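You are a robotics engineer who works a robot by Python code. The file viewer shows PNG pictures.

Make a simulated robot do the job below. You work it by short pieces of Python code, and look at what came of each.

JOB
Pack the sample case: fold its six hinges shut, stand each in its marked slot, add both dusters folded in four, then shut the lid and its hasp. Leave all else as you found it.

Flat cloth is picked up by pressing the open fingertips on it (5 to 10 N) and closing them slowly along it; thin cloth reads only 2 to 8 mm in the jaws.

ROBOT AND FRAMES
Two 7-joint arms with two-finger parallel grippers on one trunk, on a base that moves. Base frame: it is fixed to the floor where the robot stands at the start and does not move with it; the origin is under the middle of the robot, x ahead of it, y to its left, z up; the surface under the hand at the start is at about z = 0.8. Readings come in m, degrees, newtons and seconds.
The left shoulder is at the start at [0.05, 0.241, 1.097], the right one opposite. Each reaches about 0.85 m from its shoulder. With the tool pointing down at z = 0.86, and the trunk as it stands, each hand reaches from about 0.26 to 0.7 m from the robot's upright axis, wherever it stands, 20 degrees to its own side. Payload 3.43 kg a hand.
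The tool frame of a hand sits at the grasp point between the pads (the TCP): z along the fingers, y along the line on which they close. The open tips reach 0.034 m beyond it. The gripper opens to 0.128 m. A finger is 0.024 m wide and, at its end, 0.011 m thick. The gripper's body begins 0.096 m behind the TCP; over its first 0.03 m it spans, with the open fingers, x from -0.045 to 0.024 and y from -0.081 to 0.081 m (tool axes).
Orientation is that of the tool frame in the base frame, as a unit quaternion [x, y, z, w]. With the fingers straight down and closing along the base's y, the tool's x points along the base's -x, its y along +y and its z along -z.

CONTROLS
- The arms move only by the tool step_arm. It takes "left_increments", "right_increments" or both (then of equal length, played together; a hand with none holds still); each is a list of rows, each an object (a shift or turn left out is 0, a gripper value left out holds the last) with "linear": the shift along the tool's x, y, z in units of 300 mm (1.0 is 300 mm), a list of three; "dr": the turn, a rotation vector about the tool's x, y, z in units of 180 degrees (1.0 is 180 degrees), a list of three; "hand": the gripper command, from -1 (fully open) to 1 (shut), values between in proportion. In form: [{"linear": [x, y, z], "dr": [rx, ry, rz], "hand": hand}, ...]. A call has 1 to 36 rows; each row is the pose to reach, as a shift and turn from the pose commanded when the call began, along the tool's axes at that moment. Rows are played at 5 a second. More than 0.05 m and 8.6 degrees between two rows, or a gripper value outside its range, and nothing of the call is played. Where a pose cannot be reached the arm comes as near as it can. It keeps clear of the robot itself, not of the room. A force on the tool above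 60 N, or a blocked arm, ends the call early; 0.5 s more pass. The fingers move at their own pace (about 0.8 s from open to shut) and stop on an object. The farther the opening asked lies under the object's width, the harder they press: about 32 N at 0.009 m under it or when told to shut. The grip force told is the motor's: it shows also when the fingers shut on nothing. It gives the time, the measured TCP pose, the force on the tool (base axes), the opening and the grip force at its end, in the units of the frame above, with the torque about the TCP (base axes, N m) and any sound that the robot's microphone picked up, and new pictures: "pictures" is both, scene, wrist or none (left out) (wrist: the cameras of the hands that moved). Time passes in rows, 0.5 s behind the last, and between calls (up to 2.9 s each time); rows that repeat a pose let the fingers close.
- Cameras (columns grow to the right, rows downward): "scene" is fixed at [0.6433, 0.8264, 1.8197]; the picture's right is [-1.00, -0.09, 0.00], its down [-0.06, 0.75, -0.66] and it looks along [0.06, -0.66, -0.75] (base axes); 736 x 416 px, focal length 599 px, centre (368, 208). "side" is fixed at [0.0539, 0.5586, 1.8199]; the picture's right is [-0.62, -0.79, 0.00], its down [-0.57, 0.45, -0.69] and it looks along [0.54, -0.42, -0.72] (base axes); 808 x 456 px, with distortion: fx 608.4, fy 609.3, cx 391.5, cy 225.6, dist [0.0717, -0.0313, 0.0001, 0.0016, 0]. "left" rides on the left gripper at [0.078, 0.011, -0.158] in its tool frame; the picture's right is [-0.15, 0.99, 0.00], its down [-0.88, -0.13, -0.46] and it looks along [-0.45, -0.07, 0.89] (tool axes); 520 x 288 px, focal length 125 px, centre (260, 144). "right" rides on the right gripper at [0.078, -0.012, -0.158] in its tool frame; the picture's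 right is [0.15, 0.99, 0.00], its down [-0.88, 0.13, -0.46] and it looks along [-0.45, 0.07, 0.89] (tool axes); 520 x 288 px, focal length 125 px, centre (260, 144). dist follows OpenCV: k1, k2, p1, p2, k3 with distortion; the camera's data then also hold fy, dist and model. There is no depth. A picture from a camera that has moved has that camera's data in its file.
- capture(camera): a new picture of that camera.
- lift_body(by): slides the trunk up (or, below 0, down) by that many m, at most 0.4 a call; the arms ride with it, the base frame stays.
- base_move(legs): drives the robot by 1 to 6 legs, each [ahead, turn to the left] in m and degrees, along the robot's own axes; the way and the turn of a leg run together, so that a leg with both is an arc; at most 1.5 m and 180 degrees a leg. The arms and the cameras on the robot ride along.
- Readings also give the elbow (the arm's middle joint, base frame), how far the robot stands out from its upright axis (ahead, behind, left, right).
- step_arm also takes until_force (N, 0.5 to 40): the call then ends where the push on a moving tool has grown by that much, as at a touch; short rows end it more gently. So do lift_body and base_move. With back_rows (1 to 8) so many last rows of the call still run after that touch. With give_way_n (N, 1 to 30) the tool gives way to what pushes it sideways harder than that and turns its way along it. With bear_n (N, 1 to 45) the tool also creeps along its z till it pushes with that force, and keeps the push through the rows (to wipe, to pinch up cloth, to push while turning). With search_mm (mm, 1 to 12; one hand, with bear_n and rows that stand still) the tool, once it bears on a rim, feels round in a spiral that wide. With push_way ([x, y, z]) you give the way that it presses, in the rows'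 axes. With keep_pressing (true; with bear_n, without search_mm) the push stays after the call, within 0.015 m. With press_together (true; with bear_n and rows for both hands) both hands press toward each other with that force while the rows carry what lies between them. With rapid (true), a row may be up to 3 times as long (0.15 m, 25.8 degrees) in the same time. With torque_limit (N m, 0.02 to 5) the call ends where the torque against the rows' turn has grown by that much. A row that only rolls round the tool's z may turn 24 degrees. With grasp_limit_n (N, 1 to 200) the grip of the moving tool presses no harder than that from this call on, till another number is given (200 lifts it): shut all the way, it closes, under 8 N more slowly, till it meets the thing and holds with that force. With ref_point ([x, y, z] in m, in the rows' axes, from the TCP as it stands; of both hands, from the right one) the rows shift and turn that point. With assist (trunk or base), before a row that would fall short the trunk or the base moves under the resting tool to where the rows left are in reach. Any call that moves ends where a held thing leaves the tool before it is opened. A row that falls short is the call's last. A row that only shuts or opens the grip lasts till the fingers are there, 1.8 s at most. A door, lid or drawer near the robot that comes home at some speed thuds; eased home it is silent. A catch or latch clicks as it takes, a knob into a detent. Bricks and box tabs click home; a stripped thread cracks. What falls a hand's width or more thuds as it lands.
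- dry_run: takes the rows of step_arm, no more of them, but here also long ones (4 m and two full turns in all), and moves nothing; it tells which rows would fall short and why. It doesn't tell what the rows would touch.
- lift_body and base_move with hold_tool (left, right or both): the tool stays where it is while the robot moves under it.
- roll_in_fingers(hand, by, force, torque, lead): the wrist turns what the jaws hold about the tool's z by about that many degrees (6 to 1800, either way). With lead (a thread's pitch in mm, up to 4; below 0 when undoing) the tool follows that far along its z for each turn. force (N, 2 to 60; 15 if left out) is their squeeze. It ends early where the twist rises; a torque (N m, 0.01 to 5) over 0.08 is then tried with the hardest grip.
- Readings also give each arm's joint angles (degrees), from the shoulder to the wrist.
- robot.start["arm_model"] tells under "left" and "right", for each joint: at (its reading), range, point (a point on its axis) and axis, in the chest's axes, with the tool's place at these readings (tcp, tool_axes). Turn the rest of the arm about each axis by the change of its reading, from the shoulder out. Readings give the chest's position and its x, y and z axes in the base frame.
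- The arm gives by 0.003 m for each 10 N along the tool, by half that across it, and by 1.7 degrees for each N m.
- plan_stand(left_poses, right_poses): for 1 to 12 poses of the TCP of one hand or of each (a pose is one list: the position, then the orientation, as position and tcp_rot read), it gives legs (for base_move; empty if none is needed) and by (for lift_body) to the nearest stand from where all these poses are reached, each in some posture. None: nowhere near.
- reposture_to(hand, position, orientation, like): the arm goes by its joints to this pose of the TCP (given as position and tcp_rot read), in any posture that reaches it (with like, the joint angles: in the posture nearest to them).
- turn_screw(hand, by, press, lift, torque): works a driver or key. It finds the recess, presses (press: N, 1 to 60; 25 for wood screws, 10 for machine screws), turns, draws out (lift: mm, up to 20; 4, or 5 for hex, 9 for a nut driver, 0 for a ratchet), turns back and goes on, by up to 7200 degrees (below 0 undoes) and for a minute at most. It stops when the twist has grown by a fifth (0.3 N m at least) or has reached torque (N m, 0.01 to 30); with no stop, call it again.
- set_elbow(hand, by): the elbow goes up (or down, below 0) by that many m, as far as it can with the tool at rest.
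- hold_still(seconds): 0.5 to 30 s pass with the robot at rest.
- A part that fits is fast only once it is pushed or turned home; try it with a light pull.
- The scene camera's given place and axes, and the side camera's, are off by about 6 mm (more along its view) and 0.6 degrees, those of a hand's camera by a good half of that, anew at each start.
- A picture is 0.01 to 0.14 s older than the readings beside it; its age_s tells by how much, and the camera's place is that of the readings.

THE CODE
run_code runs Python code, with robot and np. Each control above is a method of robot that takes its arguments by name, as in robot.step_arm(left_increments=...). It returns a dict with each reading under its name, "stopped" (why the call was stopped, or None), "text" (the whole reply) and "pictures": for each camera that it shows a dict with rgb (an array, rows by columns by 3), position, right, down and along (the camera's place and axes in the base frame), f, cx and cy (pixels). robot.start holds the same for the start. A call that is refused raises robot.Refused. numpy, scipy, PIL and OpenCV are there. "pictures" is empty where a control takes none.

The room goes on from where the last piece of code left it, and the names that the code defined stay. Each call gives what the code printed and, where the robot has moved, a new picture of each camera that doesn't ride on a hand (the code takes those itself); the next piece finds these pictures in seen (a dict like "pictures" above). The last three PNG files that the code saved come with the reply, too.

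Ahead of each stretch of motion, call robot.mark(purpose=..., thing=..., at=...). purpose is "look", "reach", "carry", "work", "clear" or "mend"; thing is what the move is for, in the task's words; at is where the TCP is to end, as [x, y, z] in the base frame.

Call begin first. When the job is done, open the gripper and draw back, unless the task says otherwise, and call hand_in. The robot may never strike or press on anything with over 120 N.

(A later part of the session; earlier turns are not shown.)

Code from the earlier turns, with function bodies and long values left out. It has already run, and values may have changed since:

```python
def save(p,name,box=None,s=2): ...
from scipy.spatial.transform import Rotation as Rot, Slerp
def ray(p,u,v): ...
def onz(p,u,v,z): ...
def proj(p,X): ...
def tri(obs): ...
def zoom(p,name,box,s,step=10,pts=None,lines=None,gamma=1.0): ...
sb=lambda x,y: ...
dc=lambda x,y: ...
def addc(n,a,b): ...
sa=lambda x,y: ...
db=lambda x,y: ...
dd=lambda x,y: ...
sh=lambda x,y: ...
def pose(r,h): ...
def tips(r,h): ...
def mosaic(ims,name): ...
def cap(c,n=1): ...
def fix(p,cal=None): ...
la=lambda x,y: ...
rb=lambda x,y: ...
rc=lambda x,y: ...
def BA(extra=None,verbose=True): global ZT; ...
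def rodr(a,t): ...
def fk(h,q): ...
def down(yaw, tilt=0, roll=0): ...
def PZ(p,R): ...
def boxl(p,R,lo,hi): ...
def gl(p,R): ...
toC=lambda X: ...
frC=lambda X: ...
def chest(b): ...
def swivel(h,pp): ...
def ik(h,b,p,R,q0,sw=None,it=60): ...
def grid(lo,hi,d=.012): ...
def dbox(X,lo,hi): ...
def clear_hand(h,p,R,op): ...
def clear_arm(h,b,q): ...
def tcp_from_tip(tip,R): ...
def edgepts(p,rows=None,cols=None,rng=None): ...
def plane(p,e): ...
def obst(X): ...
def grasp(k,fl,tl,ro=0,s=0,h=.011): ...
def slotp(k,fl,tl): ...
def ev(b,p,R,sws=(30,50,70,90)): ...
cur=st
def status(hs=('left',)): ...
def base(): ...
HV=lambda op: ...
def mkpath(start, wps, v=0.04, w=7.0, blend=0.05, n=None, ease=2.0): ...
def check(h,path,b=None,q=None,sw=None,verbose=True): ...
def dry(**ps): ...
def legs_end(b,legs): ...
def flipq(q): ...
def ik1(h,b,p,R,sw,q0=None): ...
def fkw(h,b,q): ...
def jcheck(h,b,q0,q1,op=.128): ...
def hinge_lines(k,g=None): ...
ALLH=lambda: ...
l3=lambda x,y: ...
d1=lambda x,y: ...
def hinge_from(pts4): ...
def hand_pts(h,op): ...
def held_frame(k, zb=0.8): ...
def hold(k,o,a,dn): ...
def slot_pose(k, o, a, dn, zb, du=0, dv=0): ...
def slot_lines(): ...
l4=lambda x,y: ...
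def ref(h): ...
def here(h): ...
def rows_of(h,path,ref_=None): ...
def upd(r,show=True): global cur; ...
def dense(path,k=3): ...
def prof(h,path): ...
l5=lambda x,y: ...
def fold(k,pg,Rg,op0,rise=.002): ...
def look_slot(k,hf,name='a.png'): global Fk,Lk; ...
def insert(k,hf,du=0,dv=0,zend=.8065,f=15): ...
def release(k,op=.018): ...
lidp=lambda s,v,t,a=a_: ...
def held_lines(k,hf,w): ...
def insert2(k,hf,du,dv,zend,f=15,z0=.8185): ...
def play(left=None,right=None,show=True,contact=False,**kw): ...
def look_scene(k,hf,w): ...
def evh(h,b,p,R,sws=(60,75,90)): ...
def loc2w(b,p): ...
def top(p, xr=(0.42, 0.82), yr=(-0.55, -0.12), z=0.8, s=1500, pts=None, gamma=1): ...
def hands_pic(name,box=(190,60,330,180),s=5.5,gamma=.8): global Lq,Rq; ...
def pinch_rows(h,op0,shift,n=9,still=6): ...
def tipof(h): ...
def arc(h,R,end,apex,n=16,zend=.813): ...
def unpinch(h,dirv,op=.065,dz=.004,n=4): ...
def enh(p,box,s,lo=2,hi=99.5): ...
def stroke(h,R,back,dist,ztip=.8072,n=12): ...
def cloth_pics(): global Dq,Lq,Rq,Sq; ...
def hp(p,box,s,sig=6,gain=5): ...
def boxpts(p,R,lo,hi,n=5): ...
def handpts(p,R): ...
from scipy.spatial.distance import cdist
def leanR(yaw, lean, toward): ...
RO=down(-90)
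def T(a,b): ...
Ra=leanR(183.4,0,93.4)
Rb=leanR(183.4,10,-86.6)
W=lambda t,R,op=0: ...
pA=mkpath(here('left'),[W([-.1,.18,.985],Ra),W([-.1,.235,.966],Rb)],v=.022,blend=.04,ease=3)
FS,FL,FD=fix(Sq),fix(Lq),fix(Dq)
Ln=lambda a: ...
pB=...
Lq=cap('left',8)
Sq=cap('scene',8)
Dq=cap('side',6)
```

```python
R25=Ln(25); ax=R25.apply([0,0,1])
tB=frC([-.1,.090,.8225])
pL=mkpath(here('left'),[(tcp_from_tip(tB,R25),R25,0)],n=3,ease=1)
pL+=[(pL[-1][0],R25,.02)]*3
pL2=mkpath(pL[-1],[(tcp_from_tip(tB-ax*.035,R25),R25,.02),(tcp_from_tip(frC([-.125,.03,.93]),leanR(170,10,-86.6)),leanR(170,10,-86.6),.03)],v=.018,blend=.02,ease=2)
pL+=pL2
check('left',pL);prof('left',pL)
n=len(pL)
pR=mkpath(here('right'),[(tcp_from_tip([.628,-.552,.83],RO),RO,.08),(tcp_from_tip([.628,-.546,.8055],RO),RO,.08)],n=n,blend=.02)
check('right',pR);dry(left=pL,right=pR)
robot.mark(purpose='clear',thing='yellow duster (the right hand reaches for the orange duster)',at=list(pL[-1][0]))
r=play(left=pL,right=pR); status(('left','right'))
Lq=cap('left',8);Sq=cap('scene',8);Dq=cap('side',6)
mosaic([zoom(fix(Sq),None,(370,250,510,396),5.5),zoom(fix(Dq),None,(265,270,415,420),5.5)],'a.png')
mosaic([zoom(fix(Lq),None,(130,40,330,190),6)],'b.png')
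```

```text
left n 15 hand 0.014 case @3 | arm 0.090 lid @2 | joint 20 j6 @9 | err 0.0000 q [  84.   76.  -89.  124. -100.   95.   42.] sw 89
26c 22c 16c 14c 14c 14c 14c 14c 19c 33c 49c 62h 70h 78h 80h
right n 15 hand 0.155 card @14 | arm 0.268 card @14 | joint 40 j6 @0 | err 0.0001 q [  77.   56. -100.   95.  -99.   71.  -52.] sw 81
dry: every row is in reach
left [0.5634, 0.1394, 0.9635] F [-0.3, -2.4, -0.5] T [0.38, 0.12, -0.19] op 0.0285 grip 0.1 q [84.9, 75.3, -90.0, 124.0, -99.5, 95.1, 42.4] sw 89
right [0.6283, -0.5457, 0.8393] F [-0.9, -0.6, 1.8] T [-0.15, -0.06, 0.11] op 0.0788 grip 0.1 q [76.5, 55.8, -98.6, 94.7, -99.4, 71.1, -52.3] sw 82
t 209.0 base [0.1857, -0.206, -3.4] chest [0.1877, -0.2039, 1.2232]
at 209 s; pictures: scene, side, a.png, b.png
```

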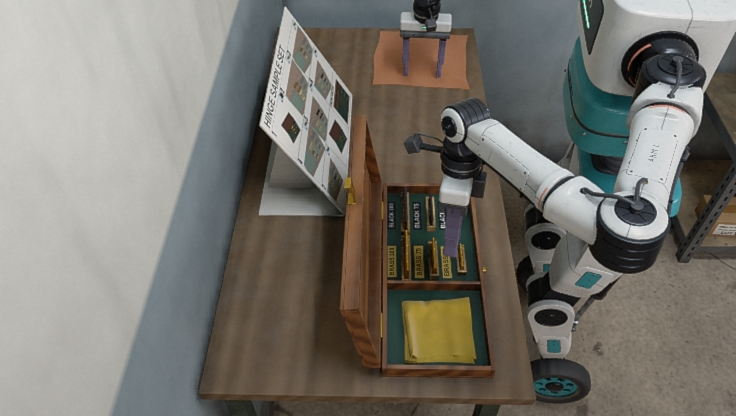

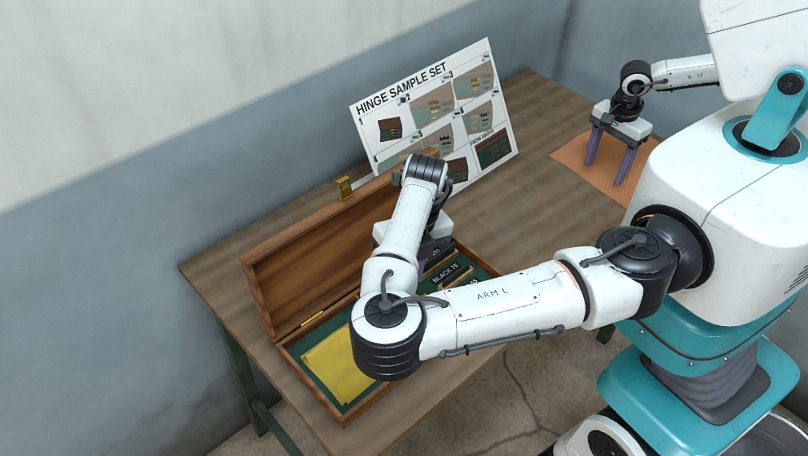

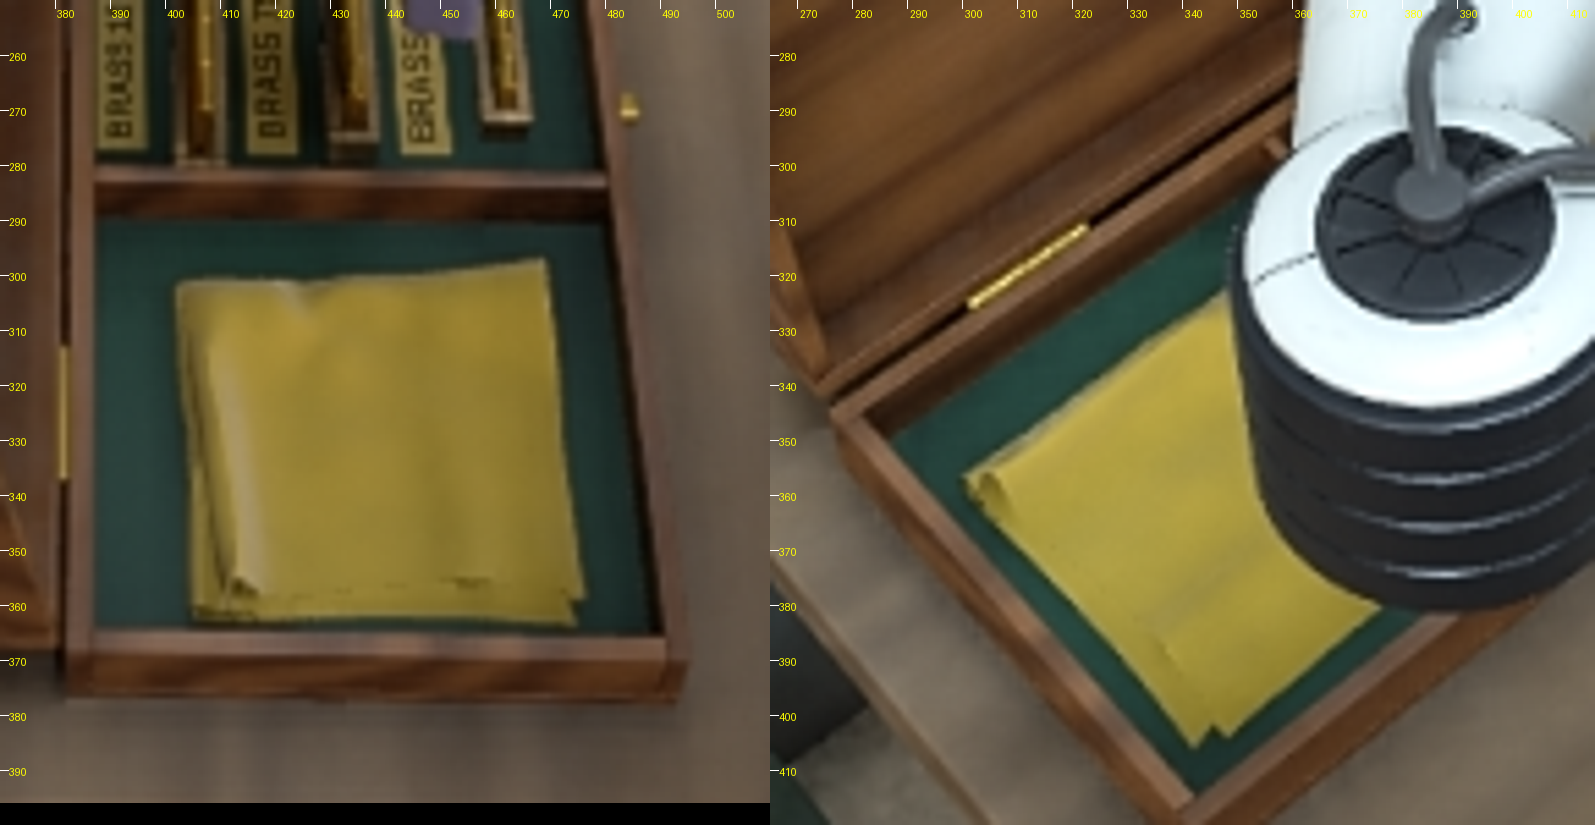

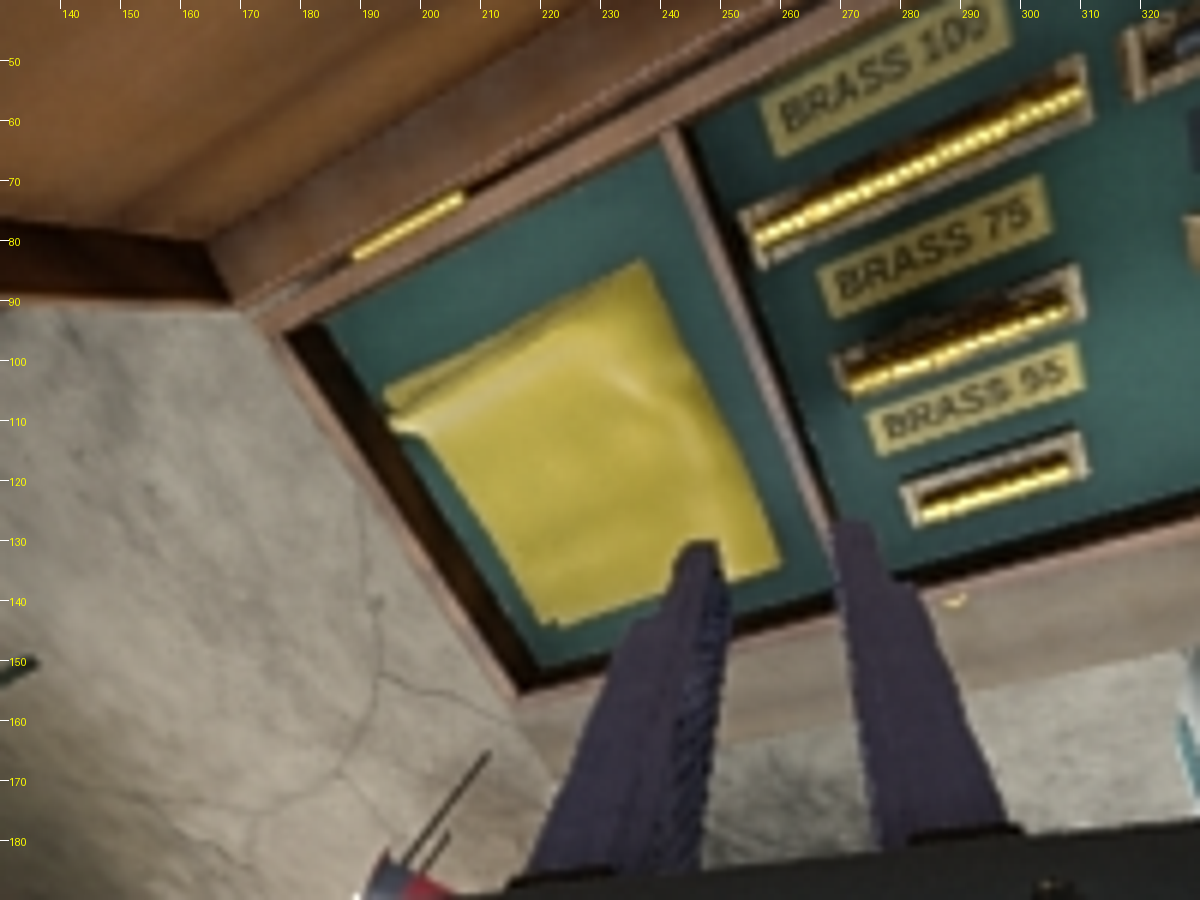

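```python
def RH(h,lean=0,yaw=0,tilt=5):
    R=down((90 if h=='left' else -90)+yaw,tilt)
    return Rot.from_rotvec(np.array([0,-1,0])*np.radians(lean))*R   # lean toward -x
print(RH('left',20).apply([0,0,1]).round(2),RH('right',20).apply([0,0,1]).round(2))
for yc in(-.33,-.35):
  for xe,le in((.56,22),(.58,25)):
    print(yc,xe,le)
    for h,s in(('left',1),('right',-1)):
        y=yc+s*.104
        st=(tcp_from_tip([.628,y,.802],RH(h)),RH(h),0)
        P_=mkpath(st,[(tcp_from_tip([xe+.14,y,.93],RH(h)),RH(h),0),(tcp_from_tip([xe+.095,y,.905],RH(h,8)),RH(h,8),0),(tcp_from_tip([xe,y,.813],RH(h,le)),RH(h,le),0)],v=.02,blend=.02)
        q0={'left':[82,7,-108,92,-99,68,-3],'right':[76,50,-99,95,-99,71,-45]}[h]
        check(h,P_,q=q0)
```

```text
[ 0.34 -0.09 -0.94] [ 0.34  0.09 -0.94]
-0.33 0.56 22
left n 20 hand 0.077 lid @7 | arm 0.105 lid @1 | joint 27 j4 @19 | err 0.0001 q [  84.   10. -118.  117. -132.   74.   32.] sw 78
right n 20 hand 0.145 card @4 | arm 0.240 card @0 | joint 12 j4 @19 | err 0.0001 q [  69.   62. -104.  132. -142.   63.  -11.] sw 84
-0.33 0.58 25
left n 20 hand 0.072 lid @7 | arm 0.103 lid @1 | joint 28 j3 @19 | err 0.0001 q [  84.   10. -119.  115. -135.   74.   32.] sw 77
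right n 20 hand 0.130 card @7 | arm 0.229 card @7 | joint 14 j4 @19 | err 0.0001 q [  68.   62. -104.  130. -145.   61.  -10.] sw 84
-0.35 0.56 22
left n 20 hand 0.095 lid @7 | arm 0.114 lid @0 | joint 29 j2 @19 | err 0.0001 q [  85.    6. -118.  114. -130.   73.   33.] sw 78
right n 20 hand 0.146 card @4 | arm 0.244 card @0 | joint 12 j4 @19 | err 0.0001 q [  69.   66. -104.  132. -141.   60.  -14.] sw 82
-0.35 0.58 25
left n 20 hand 0.092 lid @7 | arm 0.113 lid @1 | joint 29 j3 @19 | err 0.0001 q [  85.    6. -118.  112. -133.   73.   32.] sw 77
right n 20 hand 0.131 card @7 | arm 0.233 card @7 | joint 14 j4 @19 | err 0.0001 q [  68.   65. -104.  130. -144.   58.  -13.] sw 82
at 209 s; pictures: none, as the robot has not moved
```

```python
p,R=ref('right')
pR=[(p,R,.08)]*3+mkpath((p,R,.08),[(p+[0,.282,0],R,.08)],v=.022,ease=3)
check('right',pR);dry(right=pR)
robot.mark(purpose='carry',thing='orange duster: slide it in front of the robot',at=list(pR[-1][0]-[0,0,.004]))
r=play(right=pR,bear_n=4,contact=True); status(('right',))
Sq=cap('scene',8);Rq=cap('right',6);Dq=cap('side',6)
mosaic([top(Sq,xr=(.44,.82),yr=(-.55,-.15),s=1900),top(Dq,xr=(.44,.82),yr=(-.55,-.15),s=1900)],'a.png')
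mosaic([top(Rq,xr=(.44,.82),yr=(-.55,-.15),s=1900)],'b.png')
```

```text
right n 19 hand 0.116 card @18 | arm 0.161 lid @18 | joint 37 j6 @18 | err 0.0002 q [  75.   16.  -98.   87. -104.   78.  -20.] sw 91
dry: every row is in reach
right [0.6277, -0.264, 0.8353] F [-0.5, -2.8, 3.1] T [0.34, -0.1, -0.03] op 0.0788 grip 0.1 q [73.7, 16.3, -96.4, 87.1, -105.3, 78.5, -20.1] sw 93
t 213.3 base [0.1857, -0.206, -3.4] chest [0.1874, -0.204, 1.2232]
at 213 s; pictures: scene, side, a.png, b.png
```

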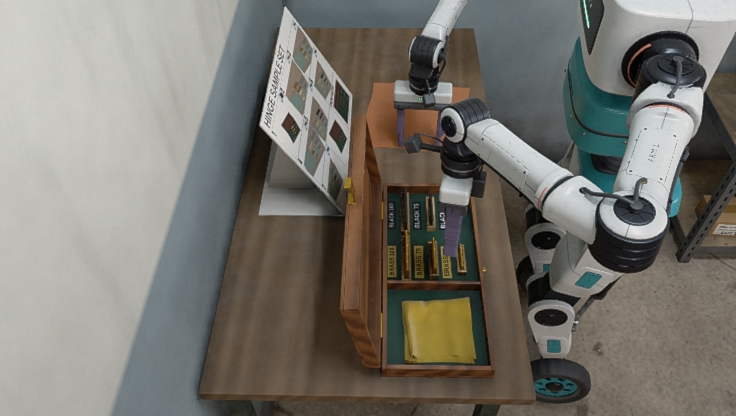

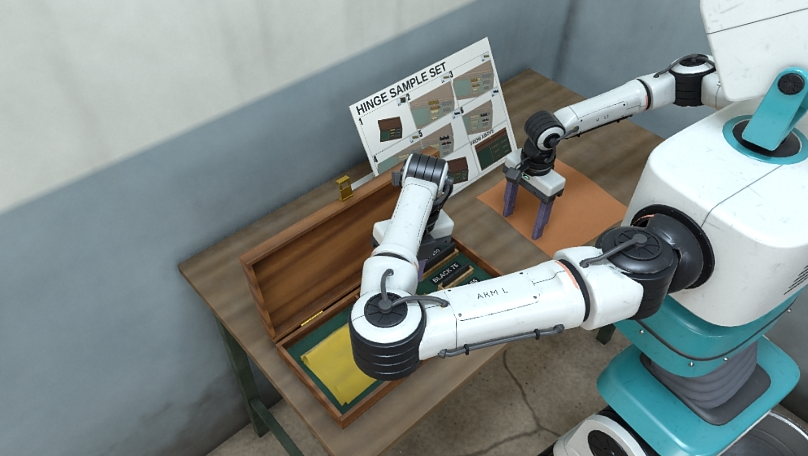

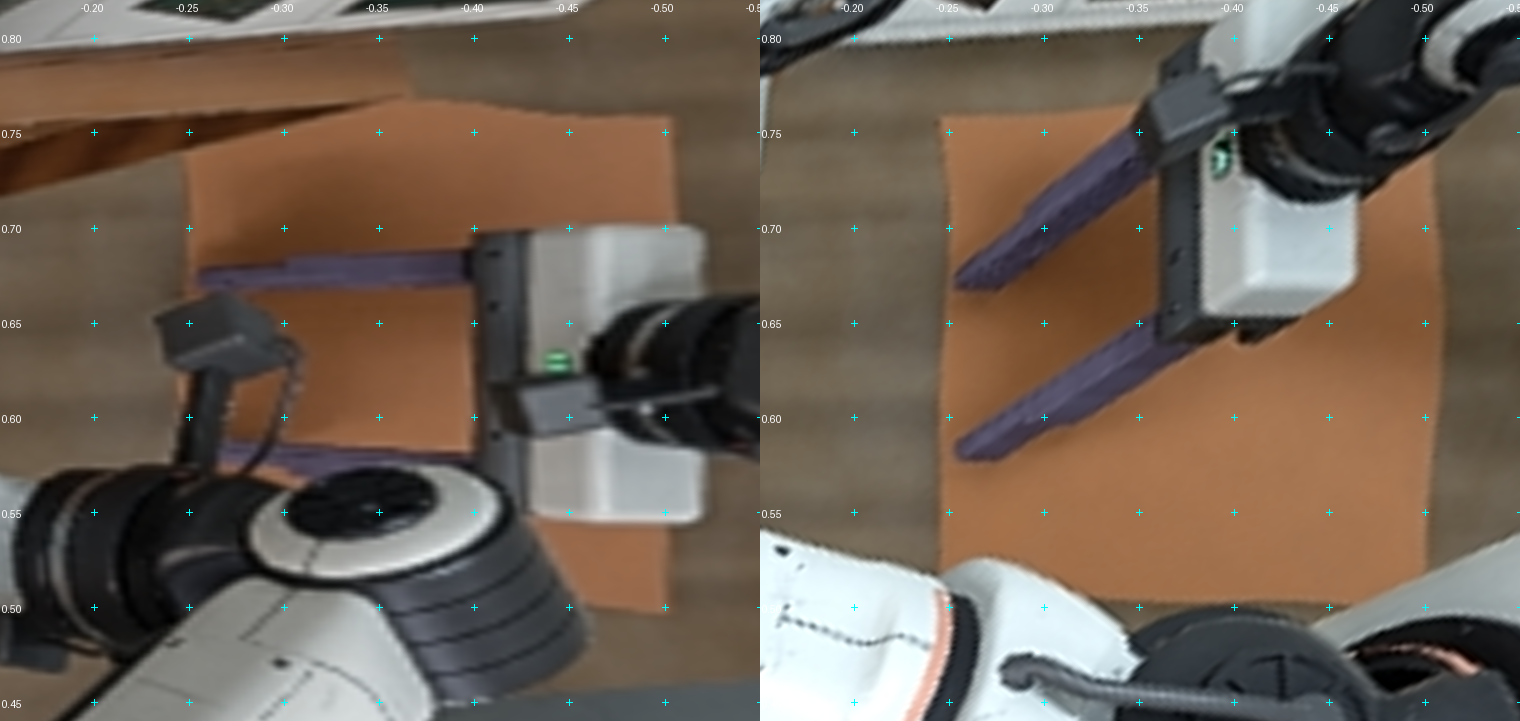

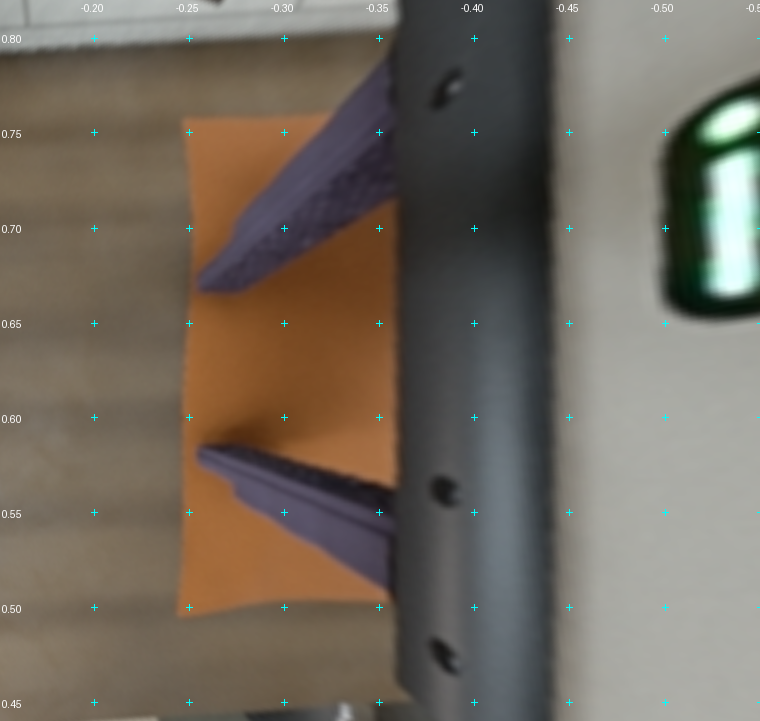

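```python
tL=np.array([.629,-.275,.8055]); tR=np.array([.629,-.480,.8055])
RLo,RRo=RH('left'),RH('right')
pr,Rr=pose(cur,'right')
pL=mkpath(here('left'),[(tcp_from_tip([.585,-.10,.925],down(120)),down(120),.043),(tcp_from_tip(tL+[0,0,.055],RLo),RLo,.043),(tcp_from_tip(tL,RLo),RLo,.043)],v=.032,blend=.06,ease=2.5)
n=len(pL)
pR=mkpath((pr,Rr,.08),[(pr+[0,0,.04],Rr,.08),(tcp_from_tip(tR+[0,0,.04],RRo),RRo,.043),(tcp_from_tip(tR,RRo),RRo,.043)],n=n-2,blend=.035,ease=2.5); pR+=[pR[-1]]*2
check('left',pL);check('right',pR);dry(left=pL,right=pR)
d=[round(cdist(handpts(a[0],a[1]),handpts(b[0],b[1])).min(),3) for a,b in zip(pL,pR)];print(d)
if min(d)>.025:
    robot.mark(purpose='reach',thing='orange duster (both ends of its middle line)',at=list(pL[-1][0]))
    r=play(left=pL,right=pR); status(('left','right'))
    Lq=cap('left',6);Rq=cap('right',6);Sq=cap('scene',6)
    mosaic([top(Lq,xr=(.44,.82),yr=(-.56,-.19),s=1900),top(Rq,xr=(.44,.82),yr=(-.56,-.19),s=1900)],'a.png')
```

```text
left n 18 hand 0.075 case @10 | arm 0.119 lid @17 | joint 19 j4 @2 | err 0.0000 q [  73.    7.  -95.   79. -104.   75.  -12.] sw 95
right n 18 hand 0.116 card @0 | arm 0.162 lid @0 | joint 33 j6 @2 | err 0.0001 q [ 73.  51. -94.  97. -99.  71. -47.] sw 86
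dry: every row is in reach
[np.float64(0.209), np.float64(0.19), np.float64(0.167), np.float64(0.159), np.float64(0.147), np.float64(0.136), np.float64(0.127), np.float64(0.118), np.float64(0.111), np.float64(0.105), np.float64(0.101), np.float64(0.097), np.float64(0.089), np.float64(0.07), np.float64(0.051), np.float64(0.044), np.float64(0.042), np.float64(0.041)]
right off target by [ 0.0008  0.0001 -0.002 ] 0.3
left [0.6288, -0.2725, 0.8393] F [1.7, -1.1, 1.4] T [0.2, 0.36, 0.04] op 0.0413 grip 0.1 q [73.3, 6.5, -95.5, 78.8, -103.8, 75.1, -12.3] sw 95
right [0.6298, -0.4829, 0.8374] F [0.0, -1.2, 1.1] T [0.04, -0.03, 0.1] op 0.0425 grip 0.1 q [71.8, 51.1, -92.8, 96.2, -99.9, 71.3, -47.5] sw 87
t 217.4 base [0.1857, -0.206, -3.4] chest [0.1876, -0.2039, 1.2234]
at 217 s; pictures: scene, side, a.png
```

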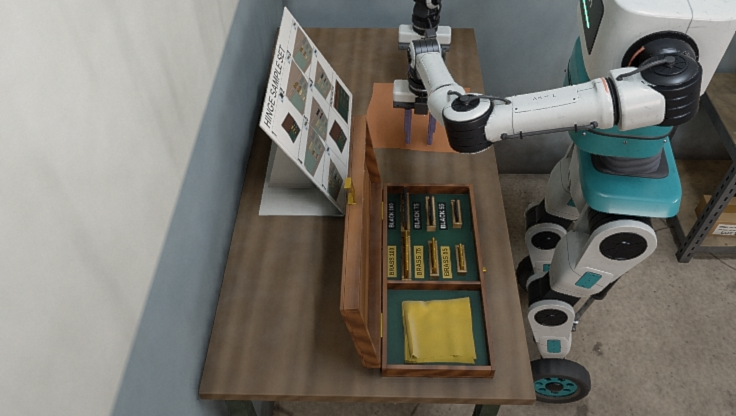

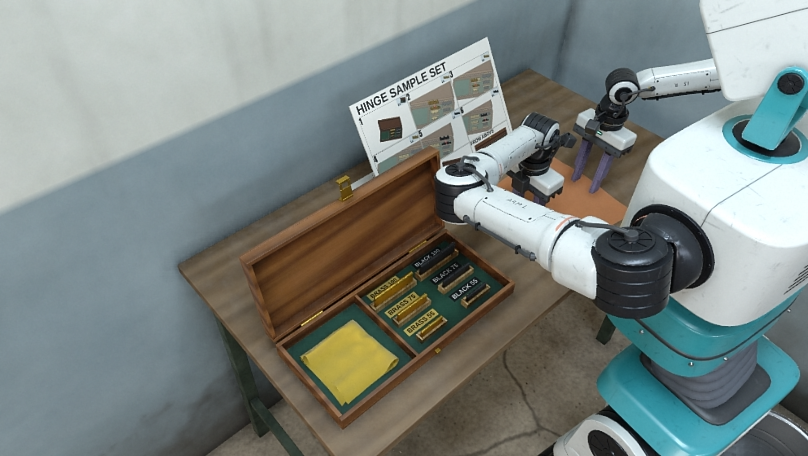

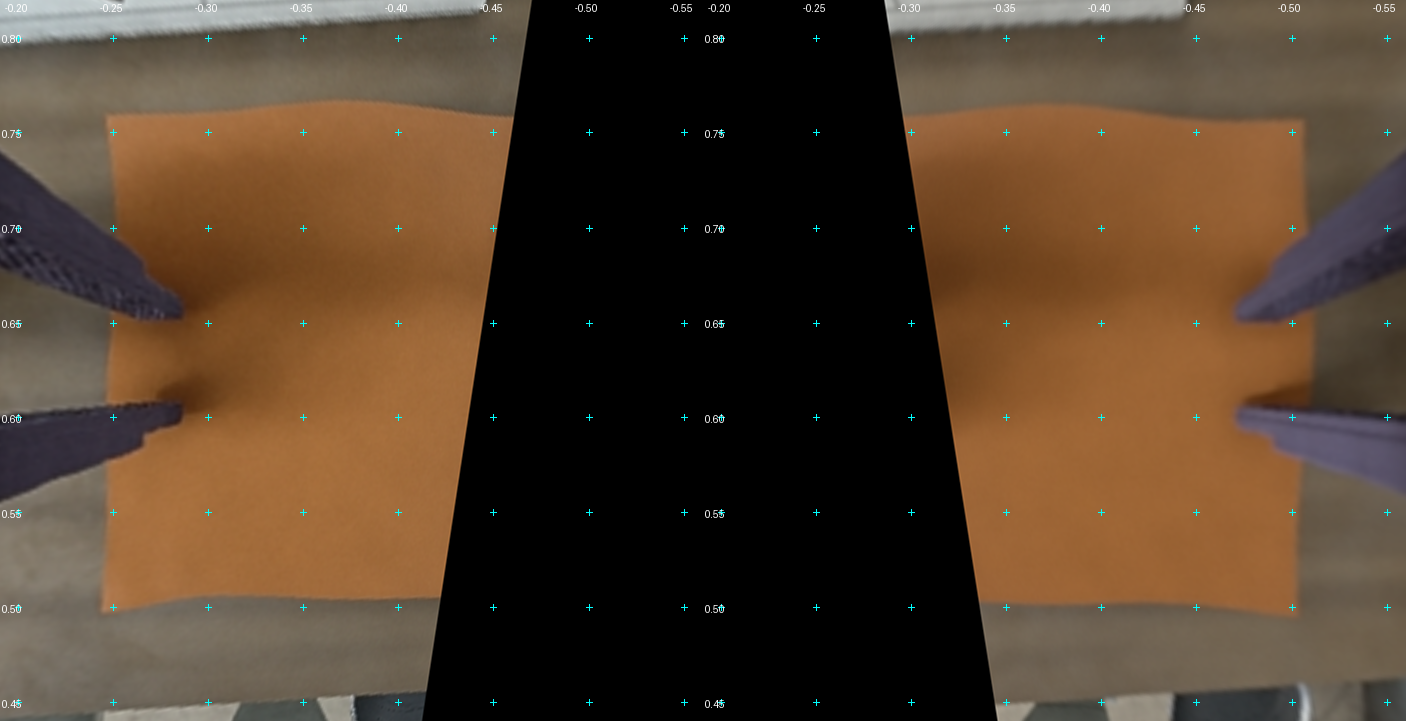

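```python
robot.mark(purpose='work',thing='orange duster: pinch up the first fold',at=[.629,-.272,.836])
r=play(left=pinch_rows('left',.043,[0,0,0],n=8,still=4),right=pinch_rows('right',.043,[0,0,0],n=8,still=4),bear_n=7,contact=True); status(('left','right'))
Lq=cap('left',6);Rq=cap('right',6);Sq=cap('scene',6)
mosaic([top(Lq,xr=(.44,.82),yr=(-.56,-.19),s=1900),top(Rq,xr=(.44,.82),yr=(-.56,-.19),s=1900)],'a.png')
```

```text
left [0.6288, -0.2734, 0.8361] F [2.3, -2.0, 6.5] T [0.08, 0.26, -0.05] op 0.002 grip 32.0 q [73.0, 6.4, -95.8, 78.6, -104.4, 74.5, -12.2] sw 95
right [0.6299, -0.482, 0.8361] F [-2.1, 0.2, 7.2] T [-0.04, -0.04, -0.22] op 0.002 grip 30.8 q [71.4, 51.1, -92.6, 96.0, -100.0, 70.7, -47.9] sw 87
t 220.5 base [0.1856, -0.206, -3.4] chest [0.1866, -0.2035, 1.2235]
at 221 s; pictures: scene, side, a.png
```

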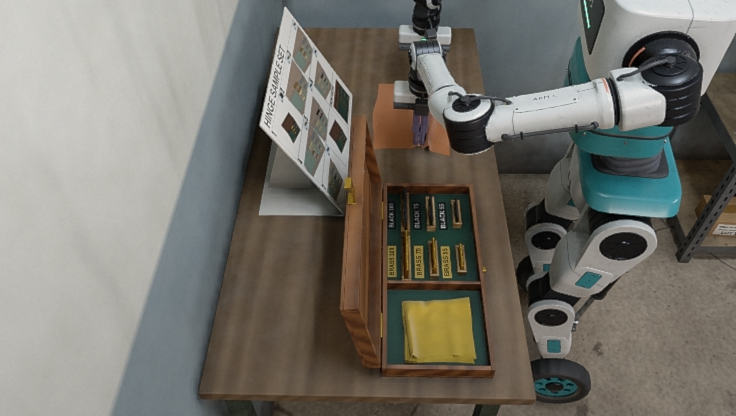

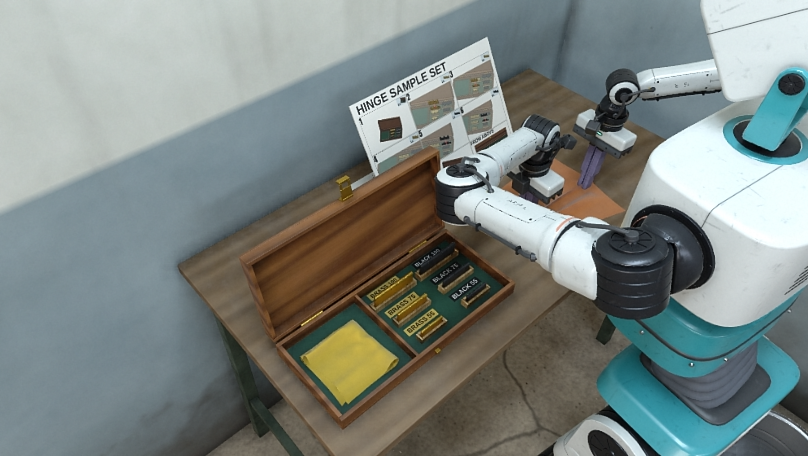

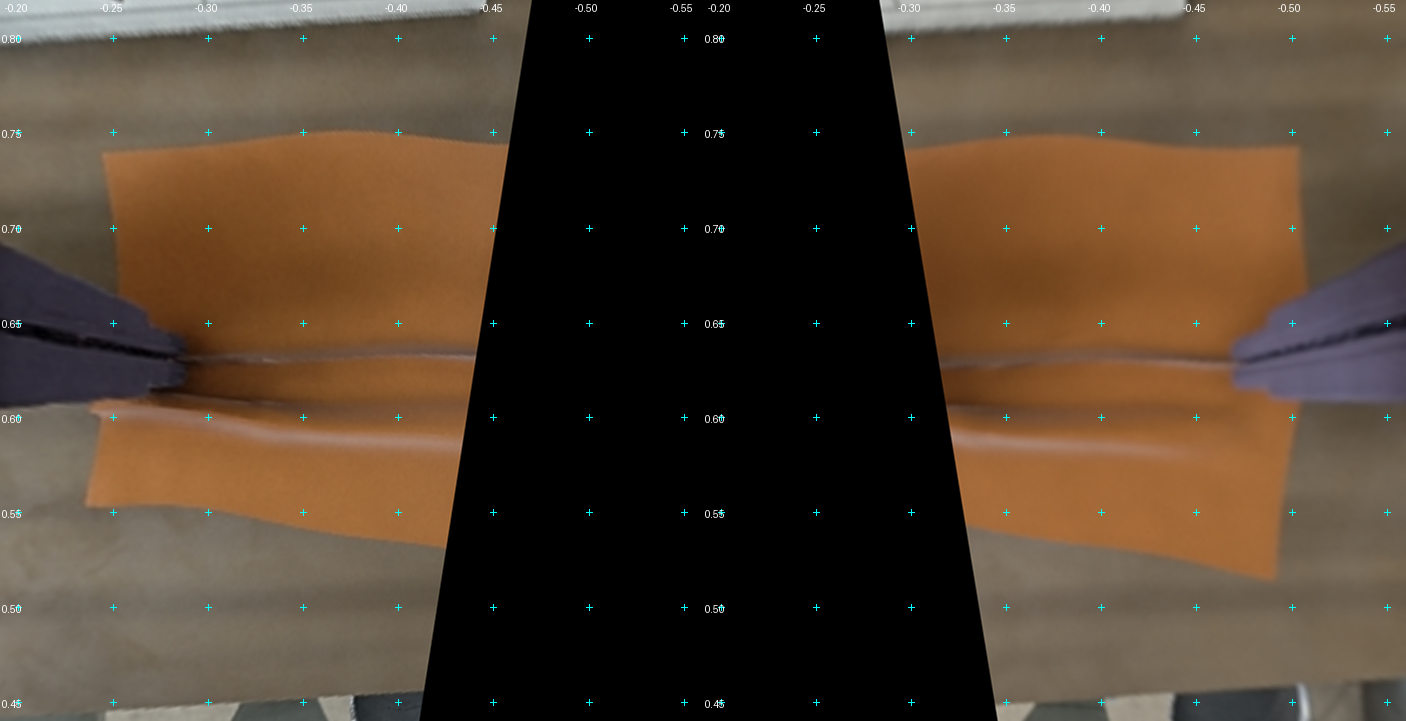

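```python
P_={}
for h,y in(('left',-.2755),('right',-.479)):
    p,R=pose(cur,h); R0=RH(h)
    P_[h]=mkpath((p,R,0),[(tcp_from_tip([.64,y+.006,.875],R0),R0,0),(tcp_from_tip([.715,y+.028,.938],R0),R0,0)],n=13,blend=.04,ease=3)
    check(h,P_[h])
dry(**P_)
robot.mark(purpose='work',thing='orange duster: first fold',at=list(P_['left'][-1][0]))
r=play(**P_); status(('left','right'))
Lq=cap('left',6);Rq=cap('right',6);Sq=cap('scene',8);Dq=cap('side',6)
mosaic([zoom(fix(Sq),None,(340,40,480,180),5.5),zoom(fix(Dq),None,(460,110,610,260),5.2)],'a.png')
mosaic([zoom(fix(Lq),None,(190,0,330,180),5),zoom(fix(Rq),None,(190,0,330,180),5)],'b.png')
```

```text
left n 13 hand 0.098 lid @12 | arm 0.120 lid @0 | joint 28 j6 @12 | err 0.0002 q [ 86.   7. -87.  67. -93.  87. -27.] sw 95
right n 13 hand 0.138 card @12 | arm 0.239 card @12 | joint 28 j6 @12 | err 0.0002 q [ 86.  39. -86.  80. -90.  87. -53.] sw 93
dry: every row is in reach
left off target by [ 0.0007  0.0002 -0.0038] 0.4
right off target by [ 0.0002  0.0002 -0.0044] 0.2
left [0.7157, -0.2443, 0.9681] F [-0.3, -3.1, 1.4] T [0.17, -0.16, -0.1] op 0.002 grip 32.3 q [85.5, 7.2, -86.5, 66.6, -92.5, 86.4, -27.3] sw 95
right [0.7152, -0.4538, 0.9675] F [-1.6, 1.7, -1.7] T [-0.2, -0.42, -0.15] op 0.002 grip 30.2 q [84.7, 38.6, -85.4, 79.8, -90.5, 87.7, -52.5] sw 94
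t 223.5 base [0.1857, -0.206, -3.4] chest [0.1877, -0.204, 1.2234]
at 224 s; pictures: scene, side, a.png, b.png
```

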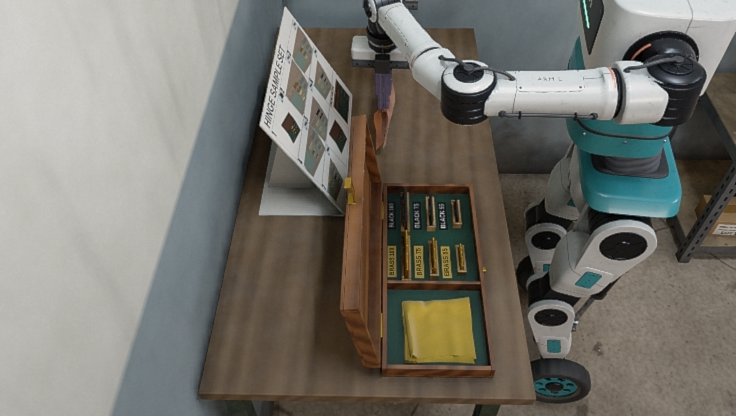

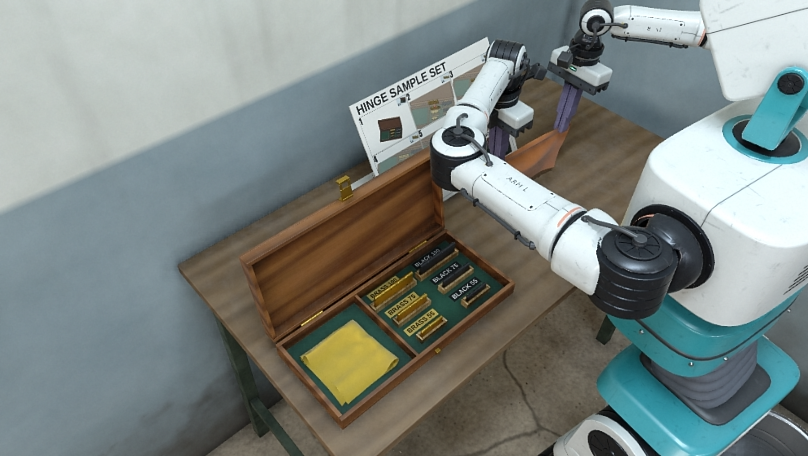

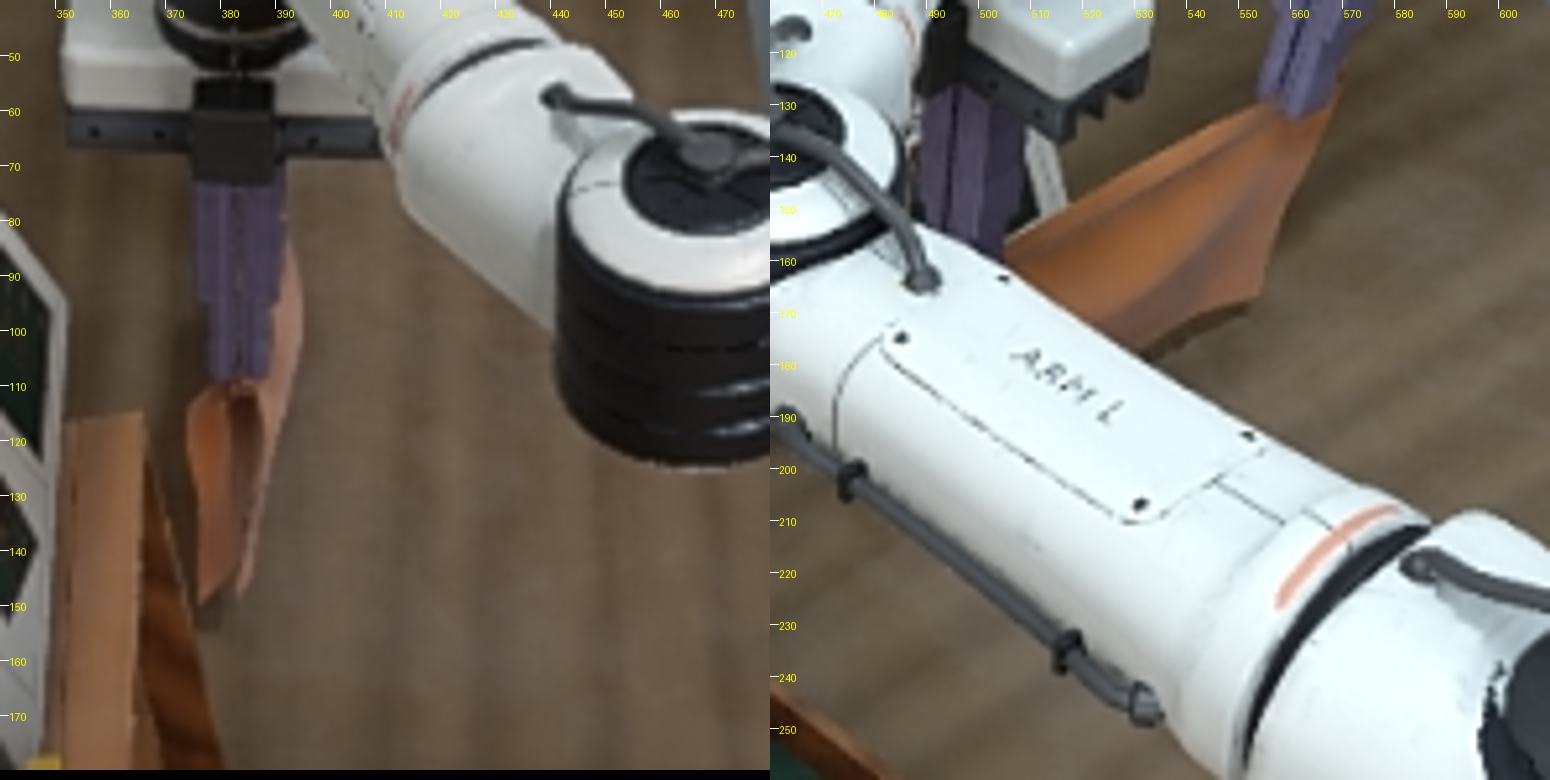

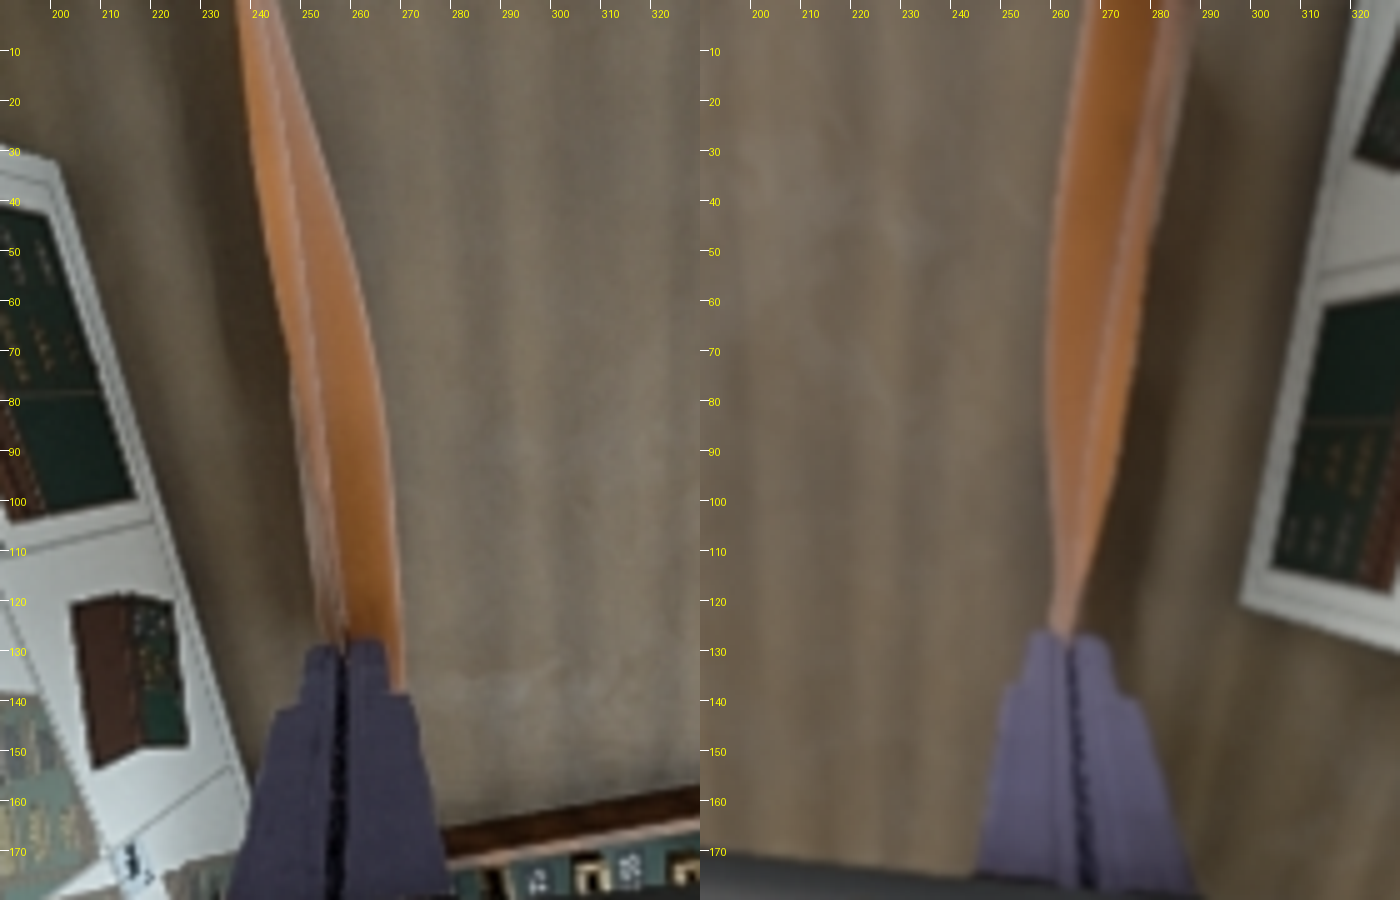

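```python
P_={}
for h,y in(('left',-.2475),('right',-.451)):
    Wp=lambda x,z,l:(tcp_from_tip([x,y,z],RH(h,l)),RH(h,l),0)
    P_[h]=mkpath(here(h),[Wp(.693,.914,3),Wp(.655,.897,9),Wp(.615,.864,16),Wp(.578,.828,23),Wp(.562,.814,25)],n=16,blend=.02,ease=2.5)
    check(h,P_[h])
dry(**P_)
robot.mark(purpose='work',thing='orange duster: first fold',at=list(P_['left'][-1][0]))
r=play(**P_); status(('left','right'))
Lq=cap('left',6);Rq=cap('right',6);Sq=cap('scene',8);Dq=cap('side',6)
mosaic([top(Lq,xr=(.48,.76),yr=(-.52,-.18),s=2200),top(Rq,xr=(.48,.76),yr=(-.52,-.18),s=2200)],'a.png')
mosaic([zoom(fix(Sq),None,(370,70,480,180),7),zoom(fix(Dq),None,(480,150,610,260),6)],'b.png')
```

```text
left n 16 hand 0.096 lid @1 | arm 0.145 lid @2 | joint 25 j5 @15 | err 0.0000 q [  74.   10. -109.  114. -139.   84.   27.] sw 92
right n 16 hand 0.136 card @0 | arm 0.238 card @0 | joint 11 j4 @15 | err 0.0000 q [  61.   67.  -98.  133. -147.   61.  -14.] sw 85
dry: every row is in reach
left [0.5481, -0.2439, 0.8449] F [1.9, -3.7, 1.7] T [0.32, 0.41, -0.01] op 0.002 grip 32.1 q [73.3, 10.0, -108.8, 114.3, -139.1, 84.0, 25.9] sw 92
right [0.5472, -0.4531, 0.8449] F [1.0, 1.4, -0.1] T [0.01, 0.17, 0.05] op 0.002 grip 30.4 q [61.0, 67.1, -97.9, 132.9, -147.1, 60.8, -13.1] sw 85
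t 228.0 base [0.1857, -0.206, -3.4] chest [0.1876, -0.2039, 1.2235]
at 228 s; pictures: scene, side, a.png, b.png
```

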